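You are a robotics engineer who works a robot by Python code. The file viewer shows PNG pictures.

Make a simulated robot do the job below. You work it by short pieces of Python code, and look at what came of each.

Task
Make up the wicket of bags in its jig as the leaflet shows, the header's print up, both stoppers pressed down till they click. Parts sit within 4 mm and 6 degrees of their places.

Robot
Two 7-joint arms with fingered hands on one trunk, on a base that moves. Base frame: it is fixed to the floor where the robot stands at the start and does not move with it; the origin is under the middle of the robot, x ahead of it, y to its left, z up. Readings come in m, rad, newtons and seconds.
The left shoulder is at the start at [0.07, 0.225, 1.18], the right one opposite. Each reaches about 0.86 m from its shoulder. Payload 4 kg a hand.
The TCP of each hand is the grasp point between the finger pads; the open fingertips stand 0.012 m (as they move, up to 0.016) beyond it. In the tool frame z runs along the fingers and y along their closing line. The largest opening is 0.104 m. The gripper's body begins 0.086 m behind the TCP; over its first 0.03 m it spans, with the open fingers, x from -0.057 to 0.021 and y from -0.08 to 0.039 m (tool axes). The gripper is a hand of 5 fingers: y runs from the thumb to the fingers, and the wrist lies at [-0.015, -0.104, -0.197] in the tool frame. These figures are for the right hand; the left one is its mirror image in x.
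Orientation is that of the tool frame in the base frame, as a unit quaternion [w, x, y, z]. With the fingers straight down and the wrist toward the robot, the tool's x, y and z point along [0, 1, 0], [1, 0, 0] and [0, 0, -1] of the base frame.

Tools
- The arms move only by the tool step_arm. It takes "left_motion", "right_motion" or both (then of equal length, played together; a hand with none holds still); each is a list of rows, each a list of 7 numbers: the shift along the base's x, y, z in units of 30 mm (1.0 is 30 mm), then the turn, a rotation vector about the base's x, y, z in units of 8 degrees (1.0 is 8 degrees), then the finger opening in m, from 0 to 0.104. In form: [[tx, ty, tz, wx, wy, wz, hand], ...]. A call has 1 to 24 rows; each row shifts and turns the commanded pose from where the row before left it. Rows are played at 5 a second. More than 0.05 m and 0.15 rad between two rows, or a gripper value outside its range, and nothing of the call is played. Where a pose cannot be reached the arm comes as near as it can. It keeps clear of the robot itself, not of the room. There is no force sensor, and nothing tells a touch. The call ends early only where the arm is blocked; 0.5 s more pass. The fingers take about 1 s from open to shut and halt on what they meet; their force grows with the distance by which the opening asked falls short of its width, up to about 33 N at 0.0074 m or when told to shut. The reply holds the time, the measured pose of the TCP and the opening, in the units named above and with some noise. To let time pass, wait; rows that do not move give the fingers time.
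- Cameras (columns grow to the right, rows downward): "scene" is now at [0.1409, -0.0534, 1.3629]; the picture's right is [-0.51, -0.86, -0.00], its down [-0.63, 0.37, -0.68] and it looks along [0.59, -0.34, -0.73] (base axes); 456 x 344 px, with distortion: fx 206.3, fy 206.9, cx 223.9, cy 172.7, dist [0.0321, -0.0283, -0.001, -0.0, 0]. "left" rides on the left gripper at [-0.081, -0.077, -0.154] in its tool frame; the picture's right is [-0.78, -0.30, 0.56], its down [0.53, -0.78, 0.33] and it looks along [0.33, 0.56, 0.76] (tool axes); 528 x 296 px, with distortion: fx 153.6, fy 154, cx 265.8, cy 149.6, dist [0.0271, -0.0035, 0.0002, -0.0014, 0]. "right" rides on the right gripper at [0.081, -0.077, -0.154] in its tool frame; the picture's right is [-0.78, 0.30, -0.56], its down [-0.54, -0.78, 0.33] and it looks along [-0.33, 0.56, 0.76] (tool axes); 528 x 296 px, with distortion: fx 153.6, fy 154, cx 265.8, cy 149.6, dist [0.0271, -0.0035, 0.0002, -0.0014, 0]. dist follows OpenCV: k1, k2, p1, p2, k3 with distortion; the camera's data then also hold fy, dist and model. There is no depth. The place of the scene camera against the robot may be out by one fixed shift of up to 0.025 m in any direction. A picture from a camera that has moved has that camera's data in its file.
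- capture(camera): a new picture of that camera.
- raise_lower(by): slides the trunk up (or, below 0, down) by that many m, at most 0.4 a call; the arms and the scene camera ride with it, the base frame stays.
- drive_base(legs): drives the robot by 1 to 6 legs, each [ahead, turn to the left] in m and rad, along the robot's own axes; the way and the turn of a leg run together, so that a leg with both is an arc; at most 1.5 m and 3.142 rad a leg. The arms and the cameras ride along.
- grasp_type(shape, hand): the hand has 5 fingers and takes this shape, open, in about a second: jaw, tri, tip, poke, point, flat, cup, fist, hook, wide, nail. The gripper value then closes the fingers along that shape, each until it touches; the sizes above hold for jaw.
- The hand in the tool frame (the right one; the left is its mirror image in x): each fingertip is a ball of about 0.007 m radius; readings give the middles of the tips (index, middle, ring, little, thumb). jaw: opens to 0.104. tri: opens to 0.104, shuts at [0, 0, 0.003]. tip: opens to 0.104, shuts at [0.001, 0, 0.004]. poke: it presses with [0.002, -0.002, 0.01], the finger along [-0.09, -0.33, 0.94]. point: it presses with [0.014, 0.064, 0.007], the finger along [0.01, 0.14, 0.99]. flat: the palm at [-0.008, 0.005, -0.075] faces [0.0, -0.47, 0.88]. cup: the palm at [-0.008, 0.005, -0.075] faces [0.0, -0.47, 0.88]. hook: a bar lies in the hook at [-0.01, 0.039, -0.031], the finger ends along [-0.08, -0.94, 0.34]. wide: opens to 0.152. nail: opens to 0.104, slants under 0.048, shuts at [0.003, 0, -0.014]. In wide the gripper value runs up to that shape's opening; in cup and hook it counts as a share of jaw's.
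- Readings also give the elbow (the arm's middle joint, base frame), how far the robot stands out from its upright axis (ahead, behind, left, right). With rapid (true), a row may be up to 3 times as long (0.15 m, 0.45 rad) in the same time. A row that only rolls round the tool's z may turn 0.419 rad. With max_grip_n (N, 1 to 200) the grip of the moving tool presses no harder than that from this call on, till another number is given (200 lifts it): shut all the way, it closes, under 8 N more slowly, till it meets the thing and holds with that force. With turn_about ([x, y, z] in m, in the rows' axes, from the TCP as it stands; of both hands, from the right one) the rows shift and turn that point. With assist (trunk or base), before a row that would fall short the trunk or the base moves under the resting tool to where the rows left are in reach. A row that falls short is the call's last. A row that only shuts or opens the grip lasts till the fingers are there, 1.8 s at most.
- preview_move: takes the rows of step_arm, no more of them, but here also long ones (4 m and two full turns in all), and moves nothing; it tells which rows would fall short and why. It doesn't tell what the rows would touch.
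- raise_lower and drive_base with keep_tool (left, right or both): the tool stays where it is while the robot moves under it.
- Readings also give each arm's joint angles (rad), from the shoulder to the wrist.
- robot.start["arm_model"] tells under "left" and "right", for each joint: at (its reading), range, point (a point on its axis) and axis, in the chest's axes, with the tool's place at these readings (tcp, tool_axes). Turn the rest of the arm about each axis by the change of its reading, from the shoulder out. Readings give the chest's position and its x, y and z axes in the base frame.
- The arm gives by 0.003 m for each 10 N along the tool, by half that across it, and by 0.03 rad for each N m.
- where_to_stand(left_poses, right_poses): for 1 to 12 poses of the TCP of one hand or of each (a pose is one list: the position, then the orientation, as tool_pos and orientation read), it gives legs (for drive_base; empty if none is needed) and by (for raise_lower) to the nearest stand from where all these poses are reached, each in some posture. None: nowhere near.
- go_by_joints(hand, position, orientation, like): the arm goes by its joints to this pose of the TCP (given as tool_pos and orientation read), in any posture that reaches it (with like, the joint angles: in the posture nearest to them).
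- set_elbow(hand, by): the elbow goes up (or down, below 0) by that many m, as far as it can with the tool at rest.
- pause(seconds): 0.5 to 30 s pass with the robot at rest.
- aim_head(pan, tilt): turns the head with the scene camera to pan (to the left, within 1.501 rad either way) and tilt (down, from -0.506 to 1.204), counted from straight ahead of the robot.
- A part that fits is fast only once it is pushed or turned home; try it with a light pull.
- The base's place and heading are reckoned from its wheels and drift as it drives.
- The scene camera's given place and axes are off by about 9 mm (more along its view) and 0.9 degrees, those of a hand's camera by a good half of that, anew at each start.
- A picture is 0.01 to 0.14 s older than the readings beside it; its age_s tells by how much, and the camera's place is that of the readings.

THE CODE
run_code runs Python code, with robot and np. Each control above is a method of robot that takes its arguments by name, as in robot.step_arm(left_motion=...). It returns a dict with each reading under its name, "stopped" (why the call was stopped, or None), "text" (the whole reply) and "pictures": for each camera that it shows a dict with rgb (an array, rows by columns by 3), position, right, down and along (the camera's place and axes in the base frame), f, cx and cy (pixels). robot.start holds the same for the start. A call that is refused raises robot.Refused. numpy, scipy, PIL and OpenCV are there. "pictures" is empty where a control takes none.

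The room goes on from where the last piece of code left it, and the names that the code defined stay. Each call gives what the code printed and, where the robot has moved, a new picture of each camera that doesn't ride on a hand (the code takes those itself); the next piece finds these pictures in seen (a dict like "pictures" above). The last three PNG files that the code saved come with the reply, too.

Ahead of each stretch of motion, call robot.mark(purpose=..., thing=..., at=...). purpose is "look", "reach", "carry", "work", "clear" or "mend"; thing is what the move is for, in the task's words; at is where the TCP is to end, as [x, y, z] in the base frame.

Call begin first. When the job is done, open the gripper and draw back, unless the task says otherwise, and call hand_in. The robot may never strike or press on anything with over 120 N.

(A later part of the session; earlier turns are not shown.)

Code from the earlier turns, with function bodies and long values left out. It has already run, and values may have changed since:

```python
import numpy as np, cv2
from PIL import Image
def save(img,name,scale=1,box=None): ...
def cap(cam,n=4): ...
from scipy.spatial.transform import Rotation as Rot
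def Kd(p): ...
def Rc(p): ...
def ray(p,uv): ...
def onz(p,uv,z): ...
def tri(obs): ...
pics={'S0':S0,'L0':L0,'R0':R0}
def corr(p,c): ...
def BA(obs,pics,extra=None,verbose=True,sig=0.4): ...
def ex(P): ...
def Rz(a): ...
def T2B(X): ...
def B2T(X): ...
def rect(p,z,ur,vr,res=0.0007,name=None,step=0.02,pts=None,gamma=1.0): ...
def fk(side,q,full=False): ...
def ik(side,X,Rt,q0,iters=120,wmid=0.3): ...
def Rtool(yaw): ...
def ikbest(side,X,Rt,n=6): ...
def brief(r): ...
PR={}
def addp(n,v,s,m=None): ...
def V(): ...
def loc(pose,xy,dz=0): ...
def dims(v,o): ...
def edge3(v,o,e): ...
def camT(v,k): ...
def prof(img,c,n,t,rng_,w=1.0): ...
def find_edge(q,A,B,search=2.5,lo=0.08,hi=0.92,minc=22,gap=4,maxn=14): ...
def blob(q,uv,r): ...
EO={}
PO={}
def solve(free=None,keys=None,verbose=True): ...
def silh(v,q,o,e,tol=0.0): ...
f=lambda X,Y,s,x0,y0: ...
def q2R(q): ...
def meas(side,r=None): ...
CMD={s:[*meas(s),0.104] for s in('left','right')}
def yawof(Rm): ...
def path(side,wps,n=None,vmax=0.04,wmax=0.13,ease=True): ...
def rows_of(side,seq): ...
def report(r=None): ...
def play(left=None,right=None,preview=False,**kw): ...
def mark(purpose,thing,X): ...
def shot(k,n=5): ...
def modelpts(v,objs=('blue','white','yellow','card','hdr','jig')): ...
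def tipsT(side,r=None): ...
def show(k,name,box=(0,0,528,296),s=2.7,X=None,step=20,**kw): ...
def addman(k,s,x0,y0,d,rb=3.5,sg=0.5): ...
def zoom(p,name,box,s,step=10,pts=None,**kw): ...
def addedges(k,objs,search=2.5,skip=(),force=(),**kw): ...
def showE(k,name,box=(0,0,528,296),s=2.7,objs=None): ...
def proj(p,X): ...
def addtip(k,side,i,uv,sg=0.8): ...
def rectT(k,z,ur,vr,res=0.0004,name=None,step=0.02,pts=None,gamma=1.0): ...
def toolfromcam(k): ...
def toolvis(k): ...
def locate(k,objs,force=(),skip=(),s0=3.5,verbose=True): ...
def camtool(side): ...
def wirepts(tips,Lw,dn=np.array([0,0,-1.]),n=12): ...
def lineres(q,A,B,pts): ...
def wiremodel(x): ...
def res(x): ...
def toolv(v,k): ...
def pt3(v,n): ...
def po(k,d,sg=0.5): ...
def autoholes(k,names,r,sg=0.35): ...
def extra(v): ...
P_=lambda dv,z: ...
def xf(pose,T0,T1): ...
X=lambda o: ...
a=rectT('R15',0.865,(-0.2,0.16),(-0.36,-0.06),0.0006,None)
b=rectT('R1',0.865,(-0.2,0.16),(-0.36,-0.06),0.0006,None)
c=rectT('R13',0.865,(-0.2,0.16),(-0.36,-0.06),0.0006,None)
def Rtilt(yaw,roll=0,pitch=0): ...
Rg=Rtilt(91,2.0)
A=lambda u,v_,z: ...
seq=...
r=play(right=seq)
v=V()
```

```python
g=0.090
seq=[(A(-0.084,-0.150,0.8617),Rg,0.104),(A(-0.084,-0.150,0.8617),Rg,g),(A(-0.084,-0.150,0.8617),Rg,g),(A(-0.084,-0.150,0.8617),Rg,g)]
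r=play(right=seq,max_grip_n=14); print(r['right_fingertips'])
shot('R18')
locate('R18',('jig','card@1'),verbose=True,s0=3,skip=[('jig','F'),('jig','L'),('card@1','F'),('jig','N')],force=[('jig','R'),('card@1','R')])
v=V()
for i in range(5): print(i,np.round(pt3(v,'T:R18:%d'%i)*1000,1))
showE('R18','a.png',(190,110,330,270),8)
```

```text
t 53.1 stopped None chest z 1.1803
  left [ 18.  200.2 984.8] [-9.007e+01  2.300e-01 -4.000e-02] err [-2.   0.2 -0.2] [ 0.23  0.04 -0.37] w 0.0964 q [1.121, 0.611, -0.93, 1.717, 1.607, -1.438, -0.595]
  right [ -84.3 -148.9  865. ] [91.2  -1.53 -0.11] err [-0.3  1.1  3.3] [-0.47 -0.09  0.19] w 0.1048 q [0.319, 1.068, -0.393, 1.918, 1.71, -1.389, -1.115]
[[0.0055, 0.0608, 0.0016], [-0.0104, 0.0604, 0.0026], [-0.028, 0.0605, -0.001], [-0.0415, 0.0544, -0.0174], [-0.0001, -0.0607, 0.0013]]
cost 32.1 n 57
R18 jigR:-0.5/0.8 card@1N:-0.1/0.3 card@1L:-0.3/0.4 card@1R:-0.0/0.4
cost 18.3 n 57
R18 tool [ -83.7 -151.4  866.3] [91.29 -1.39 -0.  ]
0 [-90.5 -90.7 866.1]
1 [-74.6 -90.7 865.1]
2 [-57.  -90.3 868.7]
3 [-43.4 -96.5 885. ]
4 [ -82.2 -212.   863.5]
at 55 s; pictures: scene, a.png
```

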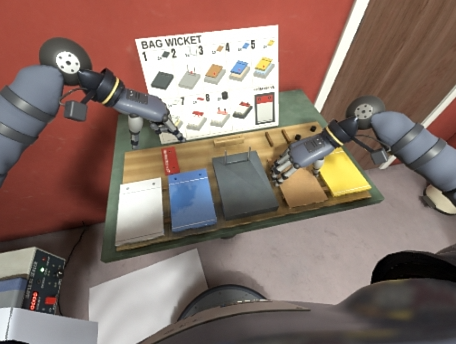

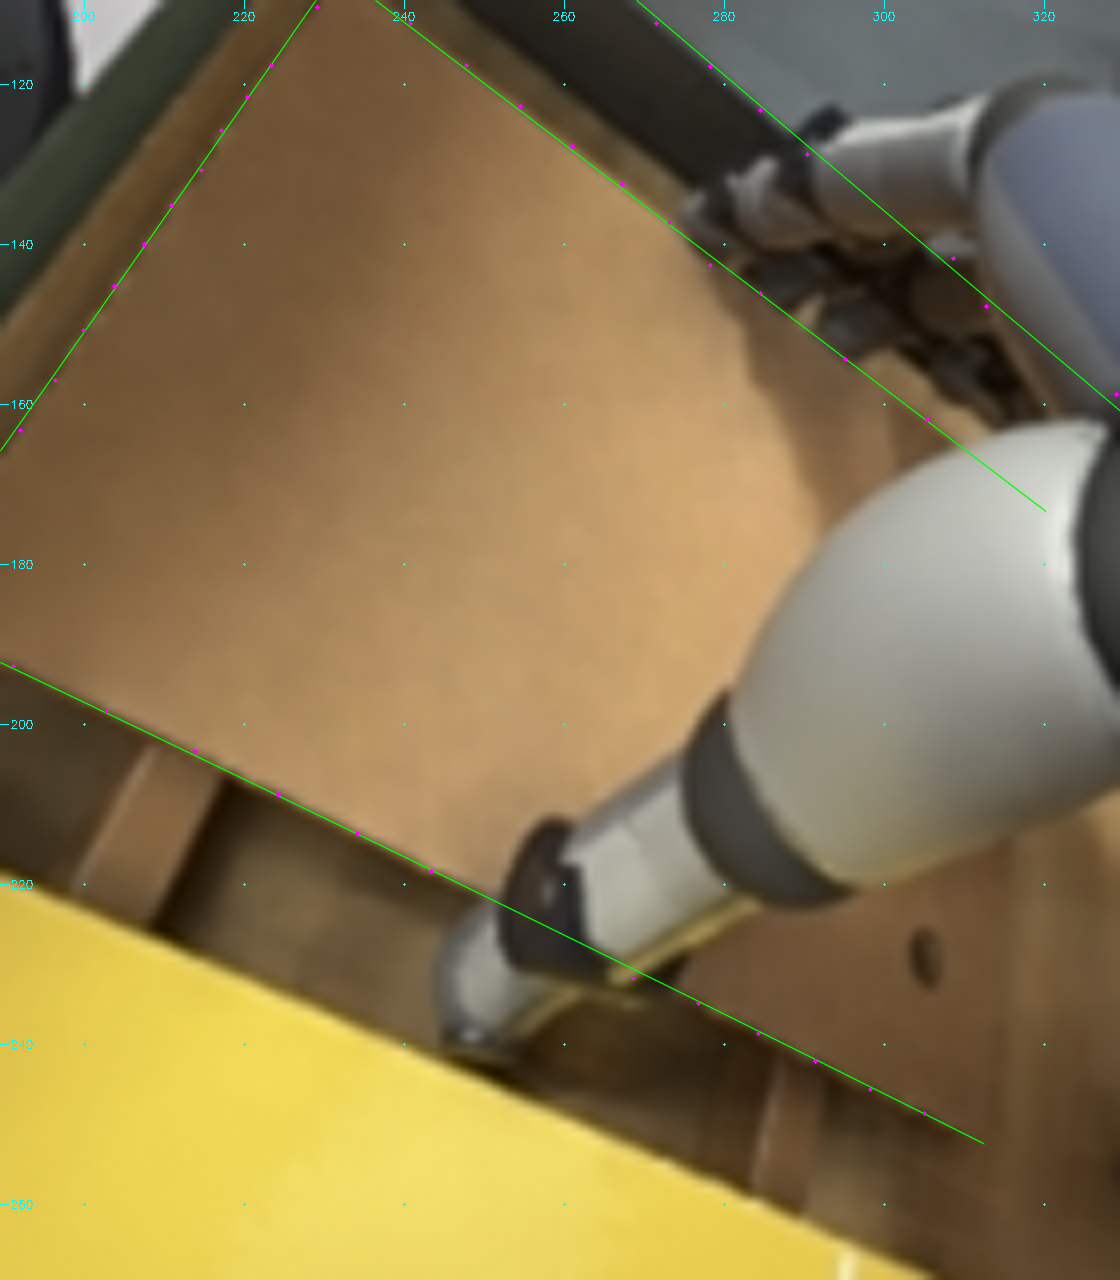

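```python
seq=[(A(-0.084,-0.150,0.8617),Rg,g)]*2
r=play(right=seq,max_grip_n=4); print(r['right_fingertips'])
shot('R19')
ims=[cv2.resize(pics[k]['rgb'][195:255,232:300],None,fx=7,fy=7,interpolation=cv2.INTER_CUBIC) for k in('R17','R18','R19')]
ims2=[cv2.resize(pics[k]['rgb'][115:175,262:330],None,fx=7,fy=7,interpolation=cv2.INTER_CUBIC) for k in('R17','R18','R19')]
Image.fromarray(np.vstack([np.hstack(ims),np.hstack(ims2)])).save('a.png')
```

```text
t 57.6 stopped None chest z 1.1801
  left [ 18.1 200.2 984.9] [-9.007e+01  2.300e-01 -4.000e-02] err [-1.9  0.2 -0.1] [ 0.23  0.04 -0.37] w 0.0964 q [1.121, 0.611, -0.93, 1.717, 1.609, -1.438, -0.595]
  right [ -84.5 -148.4  864.7] [91.2  -1.54 -0.23] err [-0.5  1.6  3. ] [-0.45 -0.2   0.19] w 0.1041 q [0.319, 1.068, -0.394, 1.918, 1.712, -1.388, -1.117]
[[0.006, 0.0621, 0.0005], [-0.0104, 0.0604, 0.0026], [-0.0269, 0.0609, -0.0004], [-0.0415, 0.0544, -0.0174], [-0.0005, -0.0632, 0.0004]]
at 59 s; pictures: scene, a.png
```

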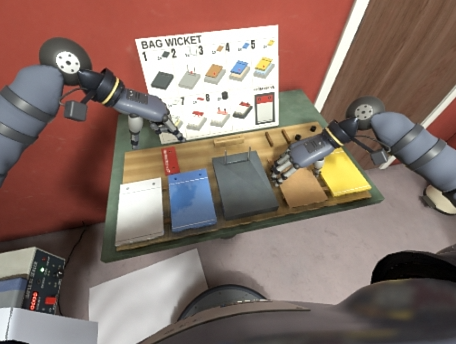

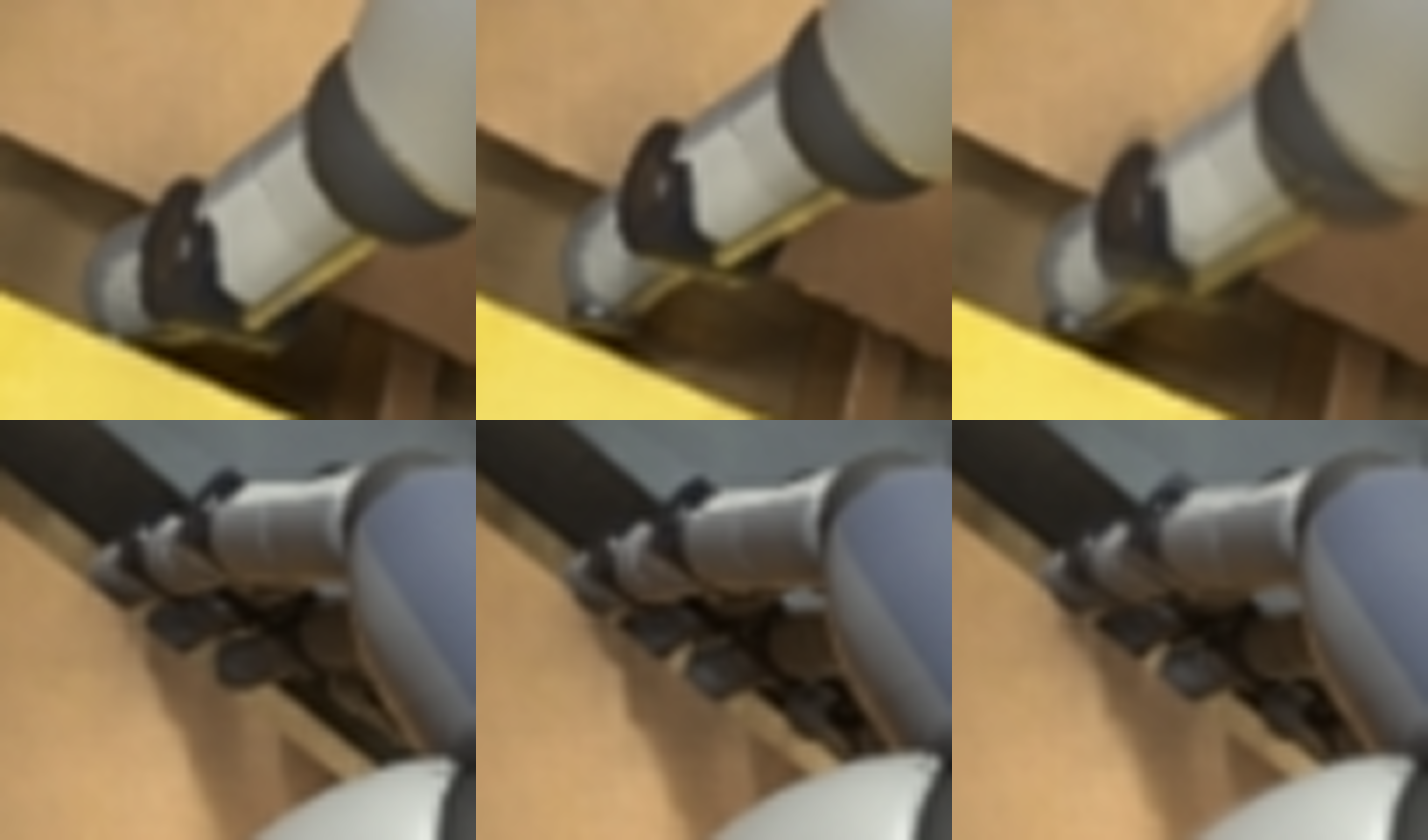

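```python
ps=[robot.capture(camera='right') for _ in range(3)]
print([p['text'] for p in ps],[p['pictures']['right']['age_s'] for p in ps])
ims=[cv2.resize(p['pictures']['right']['rgb'][195:255,232:300],None,fx=7,fy=7,interpolation=cv2.INTER_CUBIC) for p in ps]
ims2=[cv2.resize(p['pictures']['right']['rgb'][115:175,262:330],None,fx=7,fy=7,interpolation=cv2.INTER_CUBIC) for p in ps]
Image.fromarray(np.vstack([np.hstack(ims),np.hstack(ims2)])).save('a.png')
```

```text
['taken', 'taken', 'taken'] [0.042, 0.047, 0.028]
at 62 s; pictures: a.png
```

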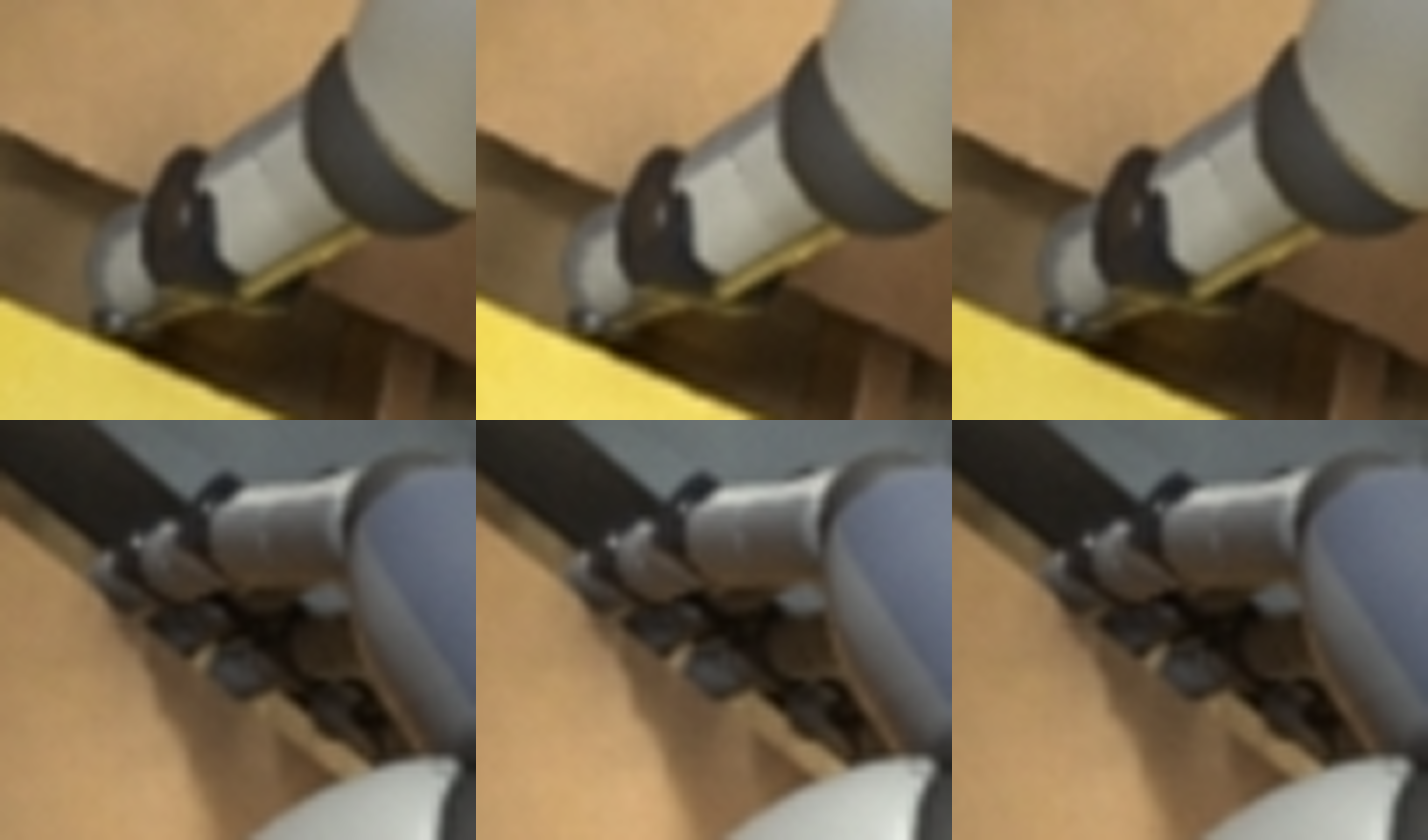

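```python
shot('R19',2)
mark('carry','backing card',(-0.068,0.002,0.886))
seq=[(A(-0.084,-0.150,0.865),Rg,g),(A(-0.084,-0.150,0.870),Rg,g),(A(-0.084,-0.1495,0.876),Rg,g)]
r=play(right=seq); print(r['right_fingertips'])
shot('R20',2)
ims=[cv2.resize(pics[k]['rgb'][90:270,160:330],None,fx=4.3,fy=4.3,interpolation=cv2.INTER_CUBIC) for k in('R19','R20')]
Image.fromarray(np.hstack(ims)).save('a.png')
```

```text
t 65.1 stopped None chest z 1.1801
  left [ 18.3 200.  984.8] [-9.007e+01  2.300e-01 -4.000e-02] err [-1.7 -0.  -0.2] [ 0.23  0.04 -0.37] w 0.0964 q [1.121, 0.611, -0.93, 1.717, 1.609, -1.438, -0.595]
  right [ -83.6 -148.6  877.7] [ 9.119e+01 -1.850e+00  5.000e-02] err [0.4 0.9 1.7] [-0.15  0.09  0.2 ] w 0.1088 q [0.333, 1.079, -0.38, 1.932, 1.731, -1.403, -1.098]
[[0.0051, 0.0617, 0.0016], [-0.0104, 0.0604, 0.0026], [-0.0267, 0.0607, 0.0006], [-0.0415, 0.0544, -0.0174], [0.0002, -0.0621, 0.001]]
at 66 s; pictures: scene, a.png
```

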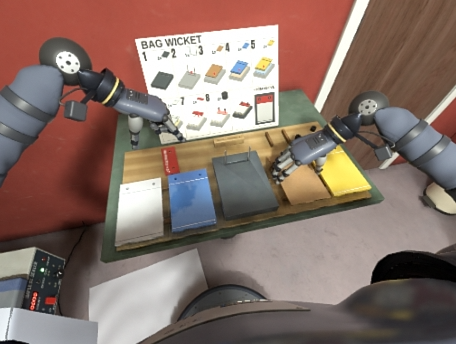

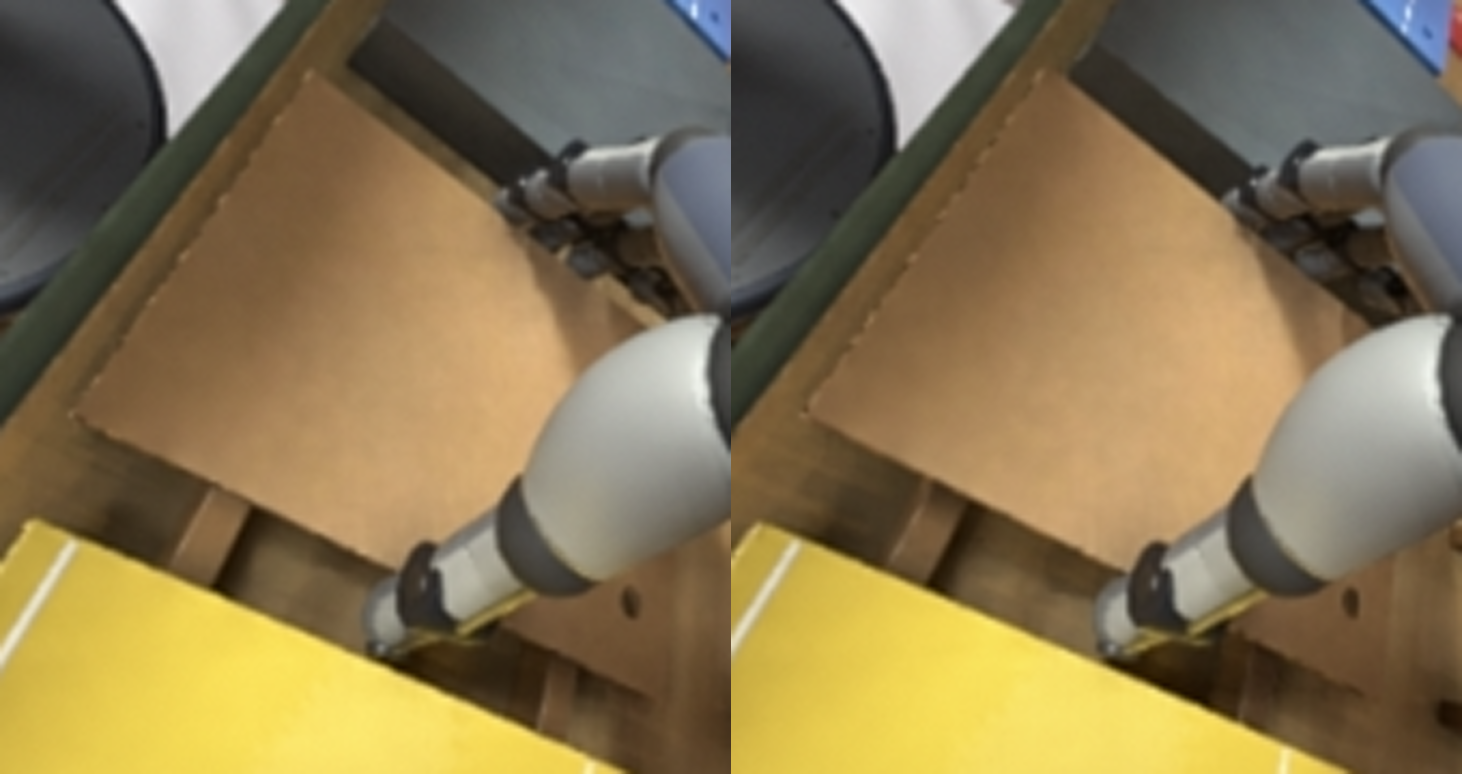

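```python
def fit_inhand(k,name,init,skip=('F',),holes=('R',),rb=4.5,s0=3,sig=None,verbose=True):
    addp(name,init,sig if sig is not None else [.003,.003,.002,.03,.03,.06])
    o=name
    for it in range(3):
        v=V(); q=camT(v,k); EO.setdefault(k,{})
        for e in 'FNLR':
            if e in skip: continue
            pts=find_edge(q,*edge3(v,o,e),search=s0 if it==0 else 1.75,minc=12,maxn=20)
            EO[k][o,e]=[u for u in pts if not occl(k,u)]
        for h in holes: autoholes(k,[o+'.'+h],rb,0.3)
        solve2([name],[k],verbose and it==2)
def occl(k,u):
    x=u[0] if k[0]=='R' else 2*265.8-u[0]+3
    return cv2.pointPolygonTest(HM,(float(x),float(u[1])),False)>=0
HM=np.array([(241,228),(250,212),(274,200),(280,185),(295,166),(306,162),(290,155),(270,140),(275,126),(292,117),(330,117),(528,180),(528,296),(380,296),(335,208),(300,230),(276,246),(244,248)],np.float32)
import io,contextlib
def solve2(free,keys,verbose=True):
    buf=io.StringIO()
    with contextlib.redirect_stdout(buf): solve(free=free,keys=keys,verbose=verbose)
    if verbose: print(buf.getvalue().strip())
def intool(pose,T):
    """holes and corners of an object in the tool frame"""
    return (loc(pose,[(0,.035),(0,-.035),(-.1525,0)])-T[0])@T[1]
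v=V()
fit_inhand('R19','card@19',np.r_[v['card@1'],0,0],sig=[.003,.003,.0003,.03,.003,.003])
v=V(); T19=toolv(v,'R19'); T20=toolv(v,'R20')
fit_inhand('R20','card@20',xf(v['card@19'],T19,T20)+[0,0,-.002,0,0,0.03])
v=V(); print(np.round(intool(v['card@19'],T19)*1000,1)); print(np.round(intool(v['card@20'],T20)*1000,1)); print(np.round(T20[0]*1000,1),yawof(T20[1]))
showE('R20','a.png',(160,90,330,270),6)
```

```text
R19 card@19N:0.1/0.3 card@19L:0.1/0.0 card@19R:0.1/0.2 card@19.R:(0.4,-0.2)
card@19 [ -13.7 -149.8  867.2   12.6   -1.1   -2.2] +- [0.2 0.3 0.5 2.5 3.1 3.6]
cost 5.4 n 54
R20 card@20N:0.0/0.4 card@20L:-0.0/0.0 card@20R:0.0/0.2 card@20.R:(0.1,-0.0)
card@20 [ -12.8 -149.8  876.3   14.1   10.6   41.8] +- [ 0.2  0.3  0.5  3.3 10.1  9.6]
cost 6.1 n 55
[[-70.2  34.5  -2.9]
 [-69.6 -35.5  -5.1]
 [ 82.6   0.8  -3.4]]
[[-70.   34.3   0.7]
 [-69.6 -35.6  -0.7]
 [ 82.6   0.5  -6.2]]
[ -82.6 -150.6  876.4] [ 9.117e+01 -1.750e+00  6.000e-02]
at 66 s; pictures: a.png
```

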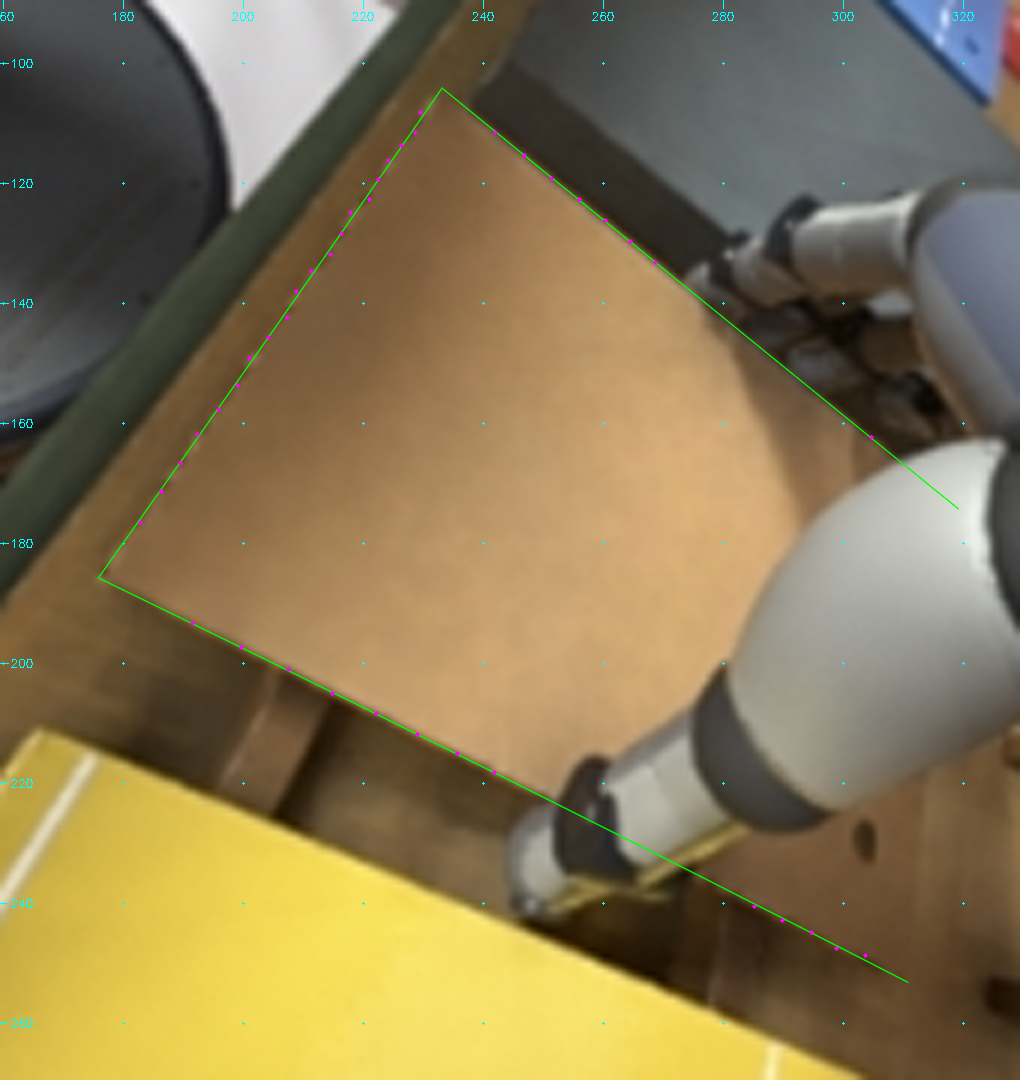

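```python
def poseR(pose):
    pose=np.r_[pose,0,0][:6]; return Rz(pose[3])@Rot.from_rotvec([pose[4],pose[5],0]).as_matrix()
def tool_for(pose,T,goal):
    """tool pose that brings an object (pose, held at tool pose T) to goal"""
    D=poseR(goal)@poseR(pose).T
    return np.array(goal[:3])+D@(T[0]-pose[:3]),D@T[1]
WC=np.array([0.0024,0.0024]); WY=0.008
h0=PO['R20']['card@20.R'][0]
p_=robot.capture(camera='right')['pictures']['right']; h1=blob(p_,h0,4.5); print(h0,h1)
if np.linalg.norm(h1-h0)<2.5:
    pt,Rt=tool_for(v['card@20'],T20,[*WC,0.947,WY,0,0]); print(np.round(pt*1000,1),yawof(Rt))
    pt=pt+[0.0005,0.0003,-0.0015]
    seq=path('right',[((-0.083,-0.142,0.91),None,g),((-0.078,-0.105,0.950),Rt,g),((-0.071,-0.03,0.951),None,g),(pt,None,g)],vmax=0.028)
    r=play(right=seq); print(r['right_fingertips'])
    shot('R21',2); shot('L21',2); shot('S21',2)
    T21=toolv(V(),'R21'); addp('card@21',xf(v['card@20'],T20,T21),[.003,.003,.002,.03,.03,.06])
    show('R21','a.png',(150,80,380,296),5,X=X('card@21')); show('L21','b.png',(230,30,380,150),9,X=X('card@21'),step=10); show('S21','c.png',(190,110,330,220),9,X=X('card@21'),step=10)
else:
    save(p_['rgb'],'a.png',5,(160,90,330,270))
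```

```text
[303.74654956 229.75324768] [303.74903982 229.7787997 ]
[-67.4   2.  944.1] [90.88 -1.13 -2.33]
t 70.4 stopped None chest z 1.1801
  left [ 18.4 199.9 984.7] [-9.007e+01  2.300e-01 -4.000e-02] err [-1.6 -0.1 -0.3] [ 0.23  0.04 -0.37] w 0.0964 q [1.121, 0.611, -0.93, 1.717, 1.607, -1.438, -0.595]
  right [-65.4   4.1 943. ] [90.86 -1.07 -2.38] err [1.4 1.7 0.4] [-0.05 -0.05 -0.02] w 0.1081 q [0.712, 0.735, -0.63, 2.079, 1.482, -1.494, -0.59]
[[0.0051, 0.0617, 0.0016], [-0.0104, 0.0604, 0.0026], [-0.0284, 0.0613, -0.0007], [-0.0415, 0.0544, -0.0174], [-0.0013, -0.0616, 0.001]]
at 72 s; pictures: scene, a.png, b.png, c.png
```

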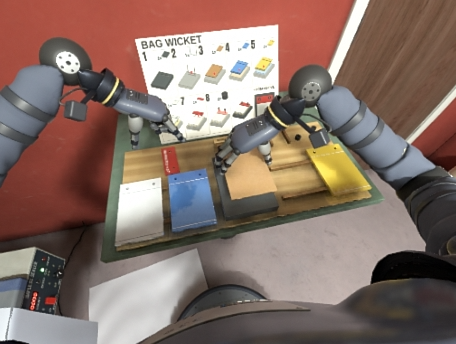

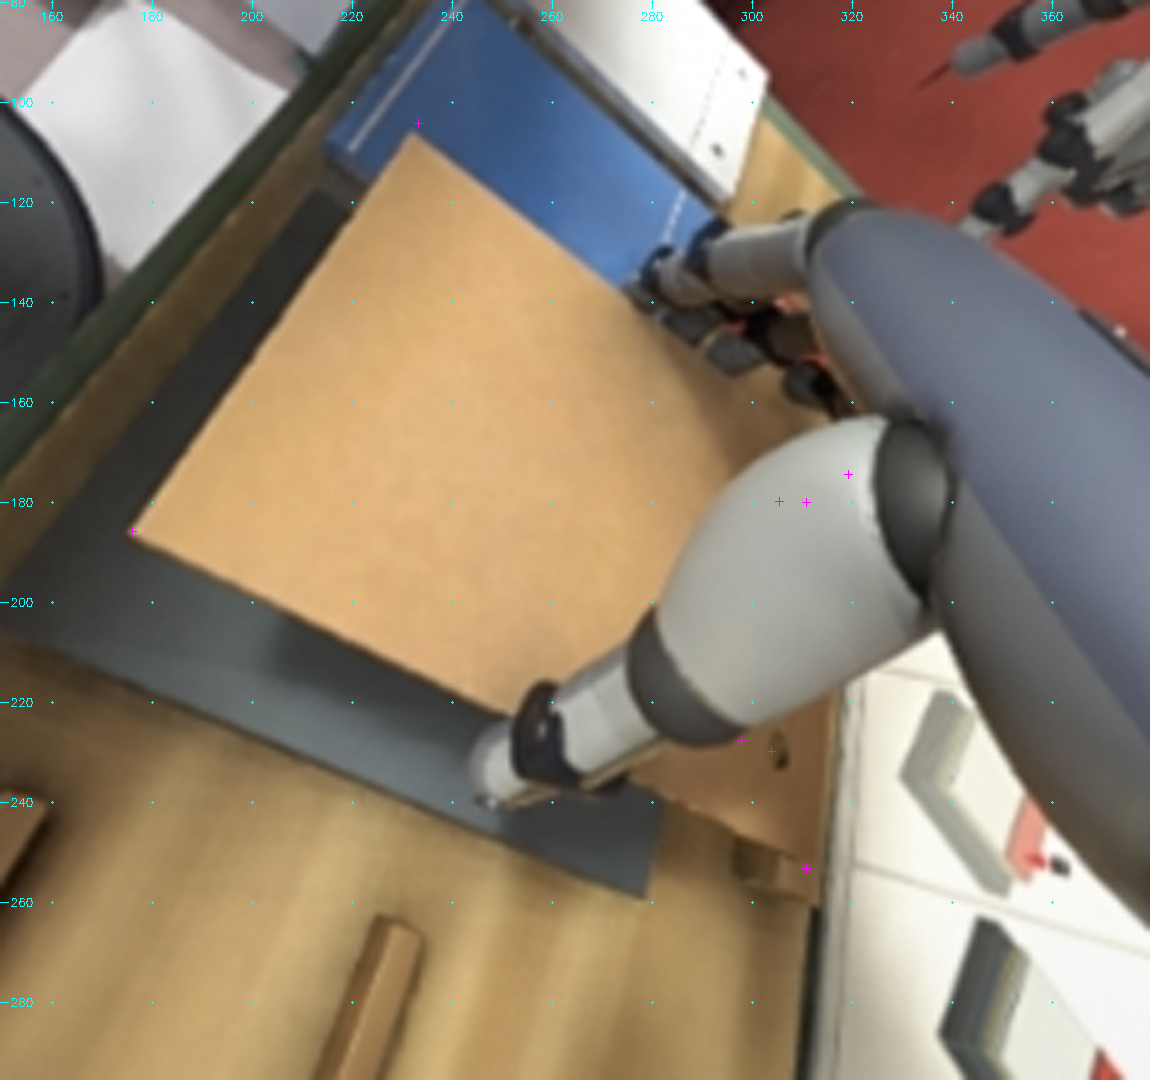

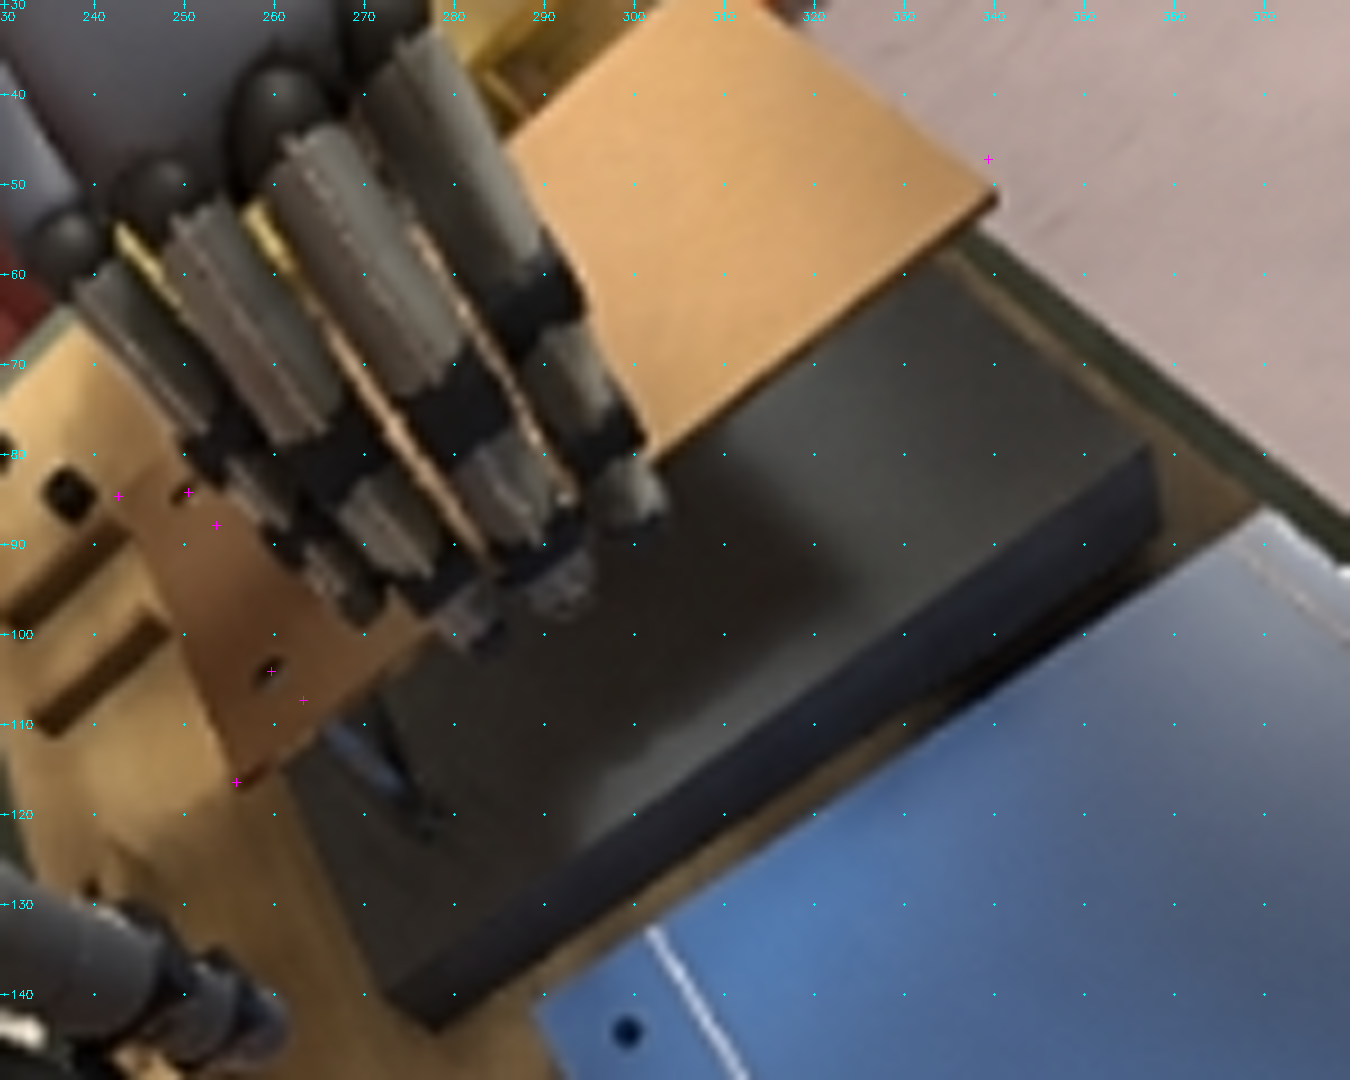

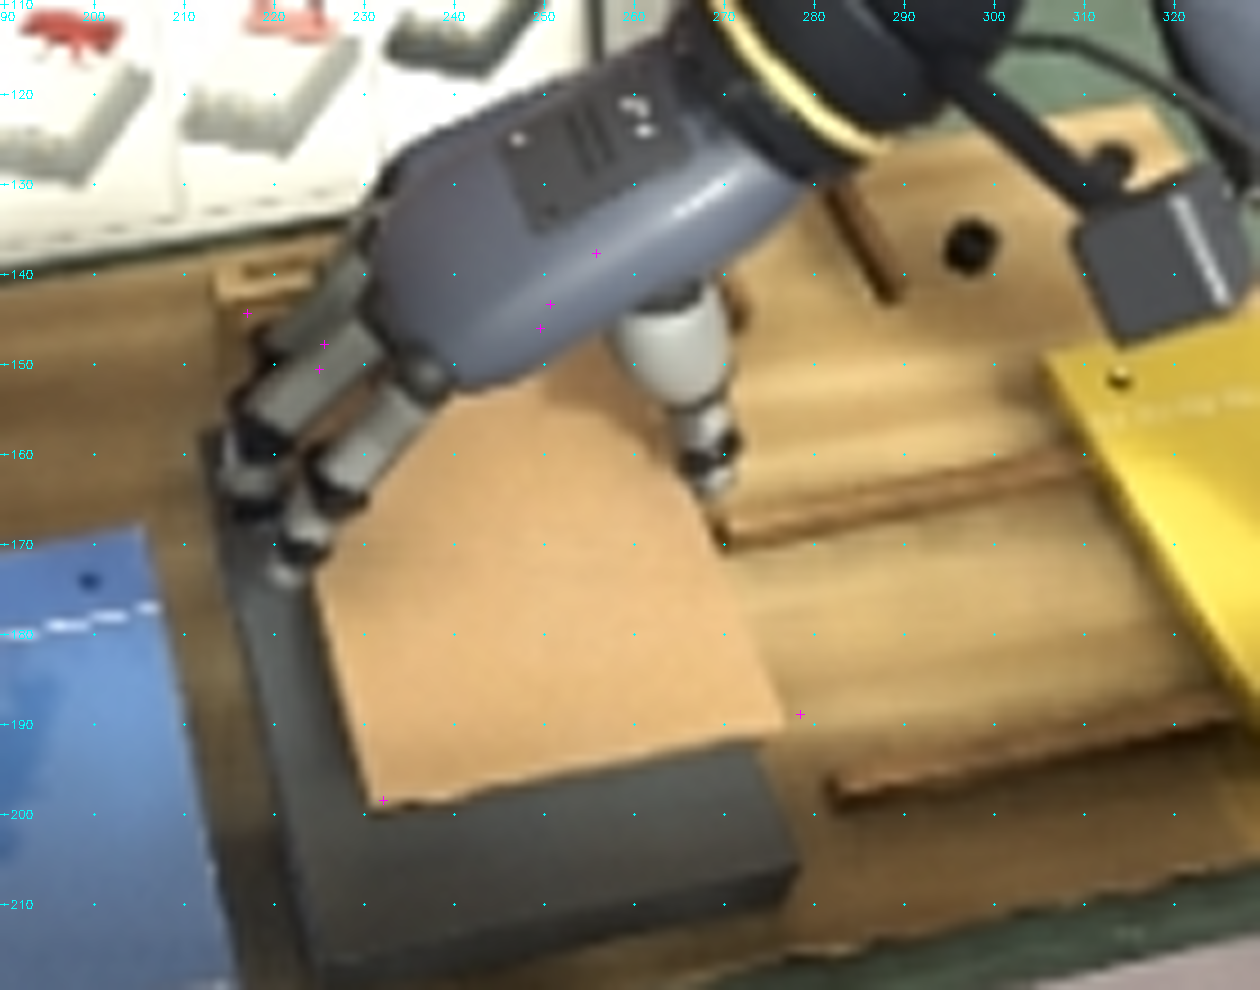

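```python
def quiet(fn,*a,**k):
    buf=io.StringIO()
    with contextlib.redirect_stdout(buf): fn(*a,**k)
def seg(k,o,e,lo,hi,search=2.0,minc=12,maxn=14):
    v=V(); EO.setdefault(k,{})[o,e]=find_edge(camT(v,k),*edge3(v,o,e),search=search,lo=lo,hi=hi,minc=minc,maxn=maxn)
for k in('R21','L21','S21'):
    addp('j'+k,np.zeros(6),([.001]*3+[.002]*3) if k[0]!='S' else ([.0005]*3+[.001]*3))
o='card@21'; PR[o][0][:]+=[0.0005,0.001,0.0005,0,0,-0.03]; PR[o][2][:]=[.005,.005,.005,.05,.05,.1]
addp(o+'N',[0,0,0],1.)
del PR[o+'N']
for it in range(3):
    s_=3.5 if it==0 else 1.75
    addedges('L21',('blue','white'),2); seg('L21','jig','F',.05,.2); 
    addedges('S21',('blue','white'),2)
    seg('R21','jig','R',.08,.95,s_); seg('R21','jig','N',.05,.8,s_); seg('R21','jig','F',.75,.95,s_); seg('R21','blue','L',.2,.9,2); seg('R21','white','F',.1,.9,2)
    autoholes('R21',['white.R','white.L'],2.5)
    seg('R21',o,'N',.05,.95,s_); seg('R21',o,'L',.03,.38,s_); seg('R21',o,'R',.58,.97,s_); autoholes('R21',[o+'.R'],4.5,.3)
    seg('L21',o,'N',.1,.95,s_); seg('L21',o,'F',.05,.9,s_); seg('L21',o,'R',.65,.95,s_); autoholes('L21',[o+'.L'],2.5,.3)
    seg('S21',o,'L',.03,.4,s_); seg('S21',o,'R',.6,.97,s_)
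    solve2([o,'jR21','jL21','jS21'],['R21','L21','S21'],it==2)
v=V(); T21=toolv(v,'R21'); print(np.round(T21[0]*1000,1),yawof(T21[1])); print('holes',np.round(loc(v[o],[(0,.035),(0,-.035)])*1000,1),'tips',np.round([v['wL']*1000,v['wR']*1000],1)); print(np.round(intool(v[o],T21)*1000,1))
showE('R21','a.png',(140,70,340,280),5); showE('L21','b.png',(230,10,380,150),8)
```

```text
R21 jigR:0.1/0.7 jigN:0.1/0.1 jigF:0.0/0.4 blueL:-0.0/0.1 whiteF:0.2/0.1 card@21N:-0.1/0.2 card@21L:-0.0/0.1 card@21R:0.0/0.1 white.R:(0.1,0.1) white.L:(0.1,0.3) card@21.R:(-0.0,-0.9)
L21 blueF:0.1/0.0 blueN:0.1/0.1 blueR:-0.1/0.0 whiteF:0.0/0.0 whiteN:-0.0/0.0 whiteL:-0.1/0.1 whiteR:-0.0/0.1 jigF:-0.1/0.0 card@21N:0.1/0.2 card@21F:0.4/0.6 card@21R:0.0/0.3 card@21.L:(-0.0,0.1)
S21 blueF:-0.0/0.1 blueL:0.1/0.1 blueR:-0.0/0.1 whiteF:0.0/0.1 whiteL:0.0/0.1 card@21L:-0.0/0.1 card@21R:0.1/0.1
card@21 [  3.    2.4 948.4   2.9  -7.7 -43.2] +- [0.2 0.4 0.5 3.  4.2 4.1]
cost 29.8 n 297
[-66.6   2.6 942.4] [90.81 -1.12 -2.38]
holes [[  2.9  37.4 948.1]
 [  3.1 -32.6 948.7]] tips [[  1.7  37.3 935.3]
 [  3.1 -32.6 935.2]]
[[-70.1  33.9  -2.2]
 [-69.4 -36.   -4.1]
 [ 82.7   0.5  -2.8]]
at 72 s; pictures: a.png, b.png
```

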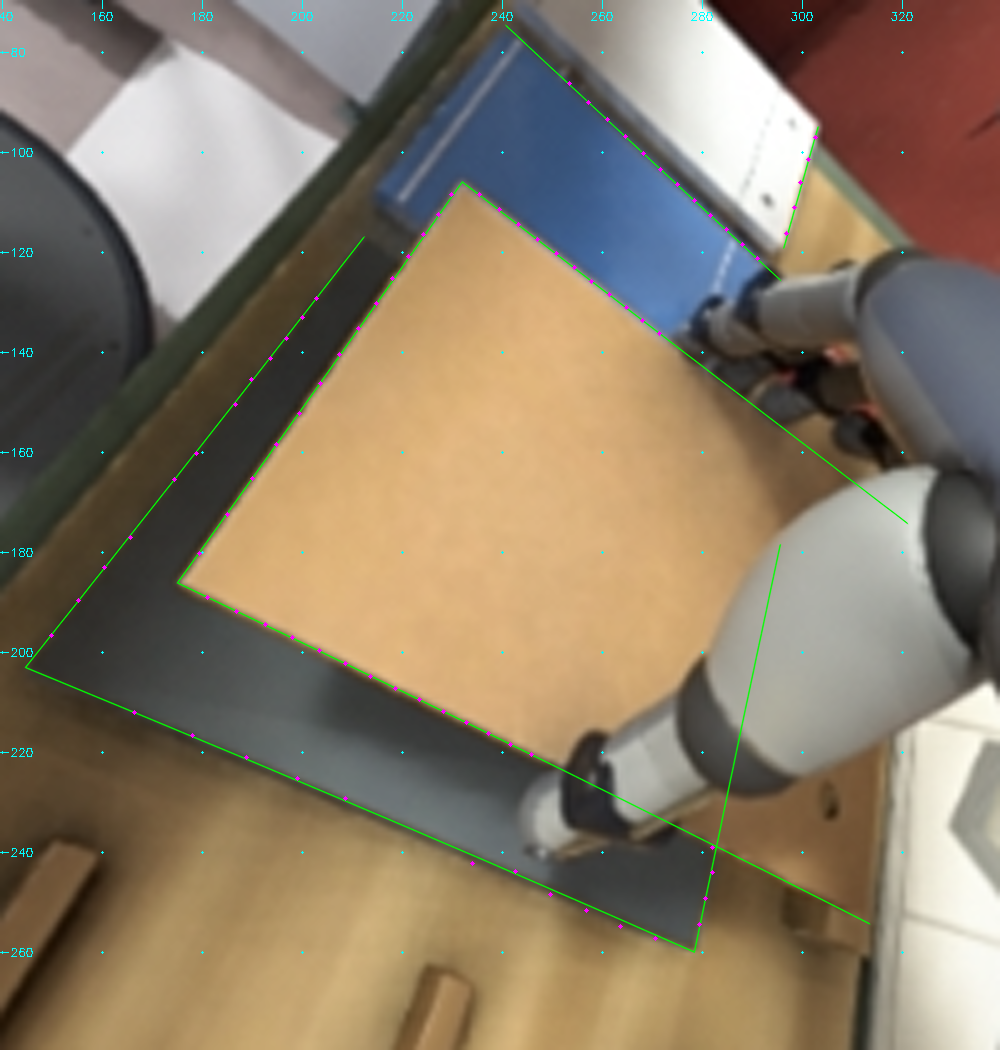

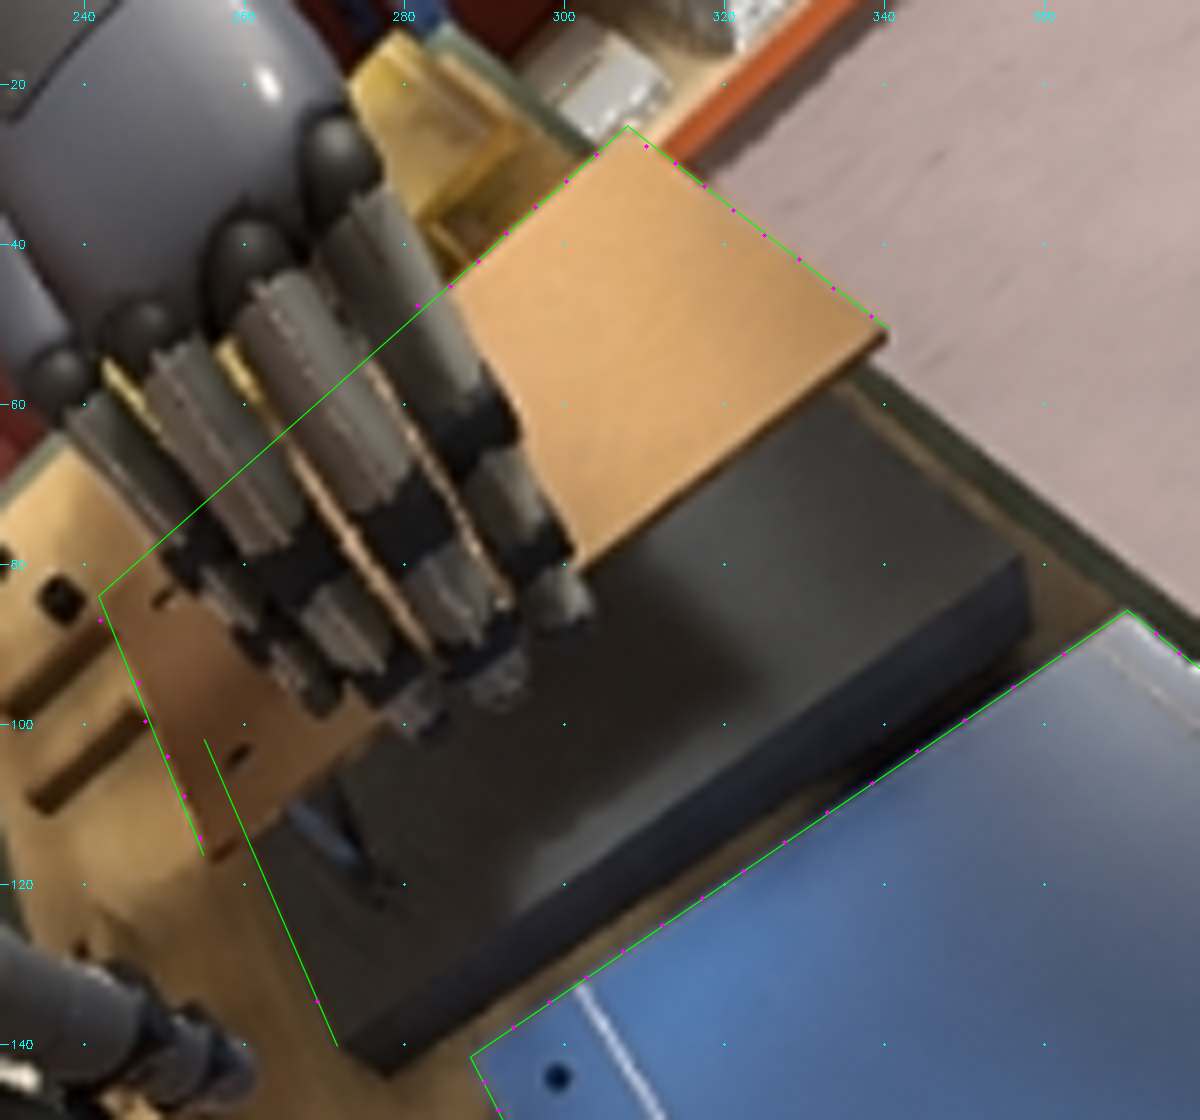

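```python
def cmd_for(side,pose,T,goal):
    pt,Rt=tool_for(pose,T,goal); p,Rm,_=CMD[side]
    return p+(pt-T[0]),Rt@T[1].T@Rm
v=V(); o='card@21'
seq=[]
for z,pit in ((0.944,-0.02),(0.939,-0.005),(0.934,0),(0.929,0),(0.923,0)):
    seq.append((*cmd_for('right',v[o],T21,[0.0026,0.0024,z,0.005,-0.003,pit]),g))
r=play(right=seq); print(r['right_fingertips'])
shot('R22',2); shot('L22',2)
T22=toolv(V(),'R22'); addp('card@22',xf(v[o],T21,T22),[.003,.003,.002,.03,.03,.06])
show('R22','a.png',(150,80,380,296),5,X=X('card@22')[:6]); show('L22','b.png',(230,30,380,150),9,X=X('card@22')[:4],step=10,gain=1.4)
```

```text
t 75.7 stopped None chest z 1.1801
  left [ 18.4 199.9 984.7] [-9.007e+01  2.300e-01 -4.000e-02] err [-1.6 -0.1 -0.3] [ 0.23  0.04 -0.37] w 0.0964 q [1.121, 0.611, -0.93, 1.717, 1.609, -1.438, -0.595]
  right [-68.6   3.9 920.4] [ 9.074e+01 -1.260e+00  8.000e-02] err [-1.1  1.7  0.2] [-0.16 -0.06 -0.2 ] w 0.107 q [0.675, 0.73, -0.648, 2.04, 1.482, -1.478, -0.621]
[[0.0058, 0.0607, 0.0017], [-0.0104, 0.0604, 0.0026], [-0.0284, 0.0613, -0.0007], [-0.0415, 0.0544, -0.0174], [-0.0002, -0.062, 0.0008]]
at 77 s; pictures: scene, a.png, b.png
```

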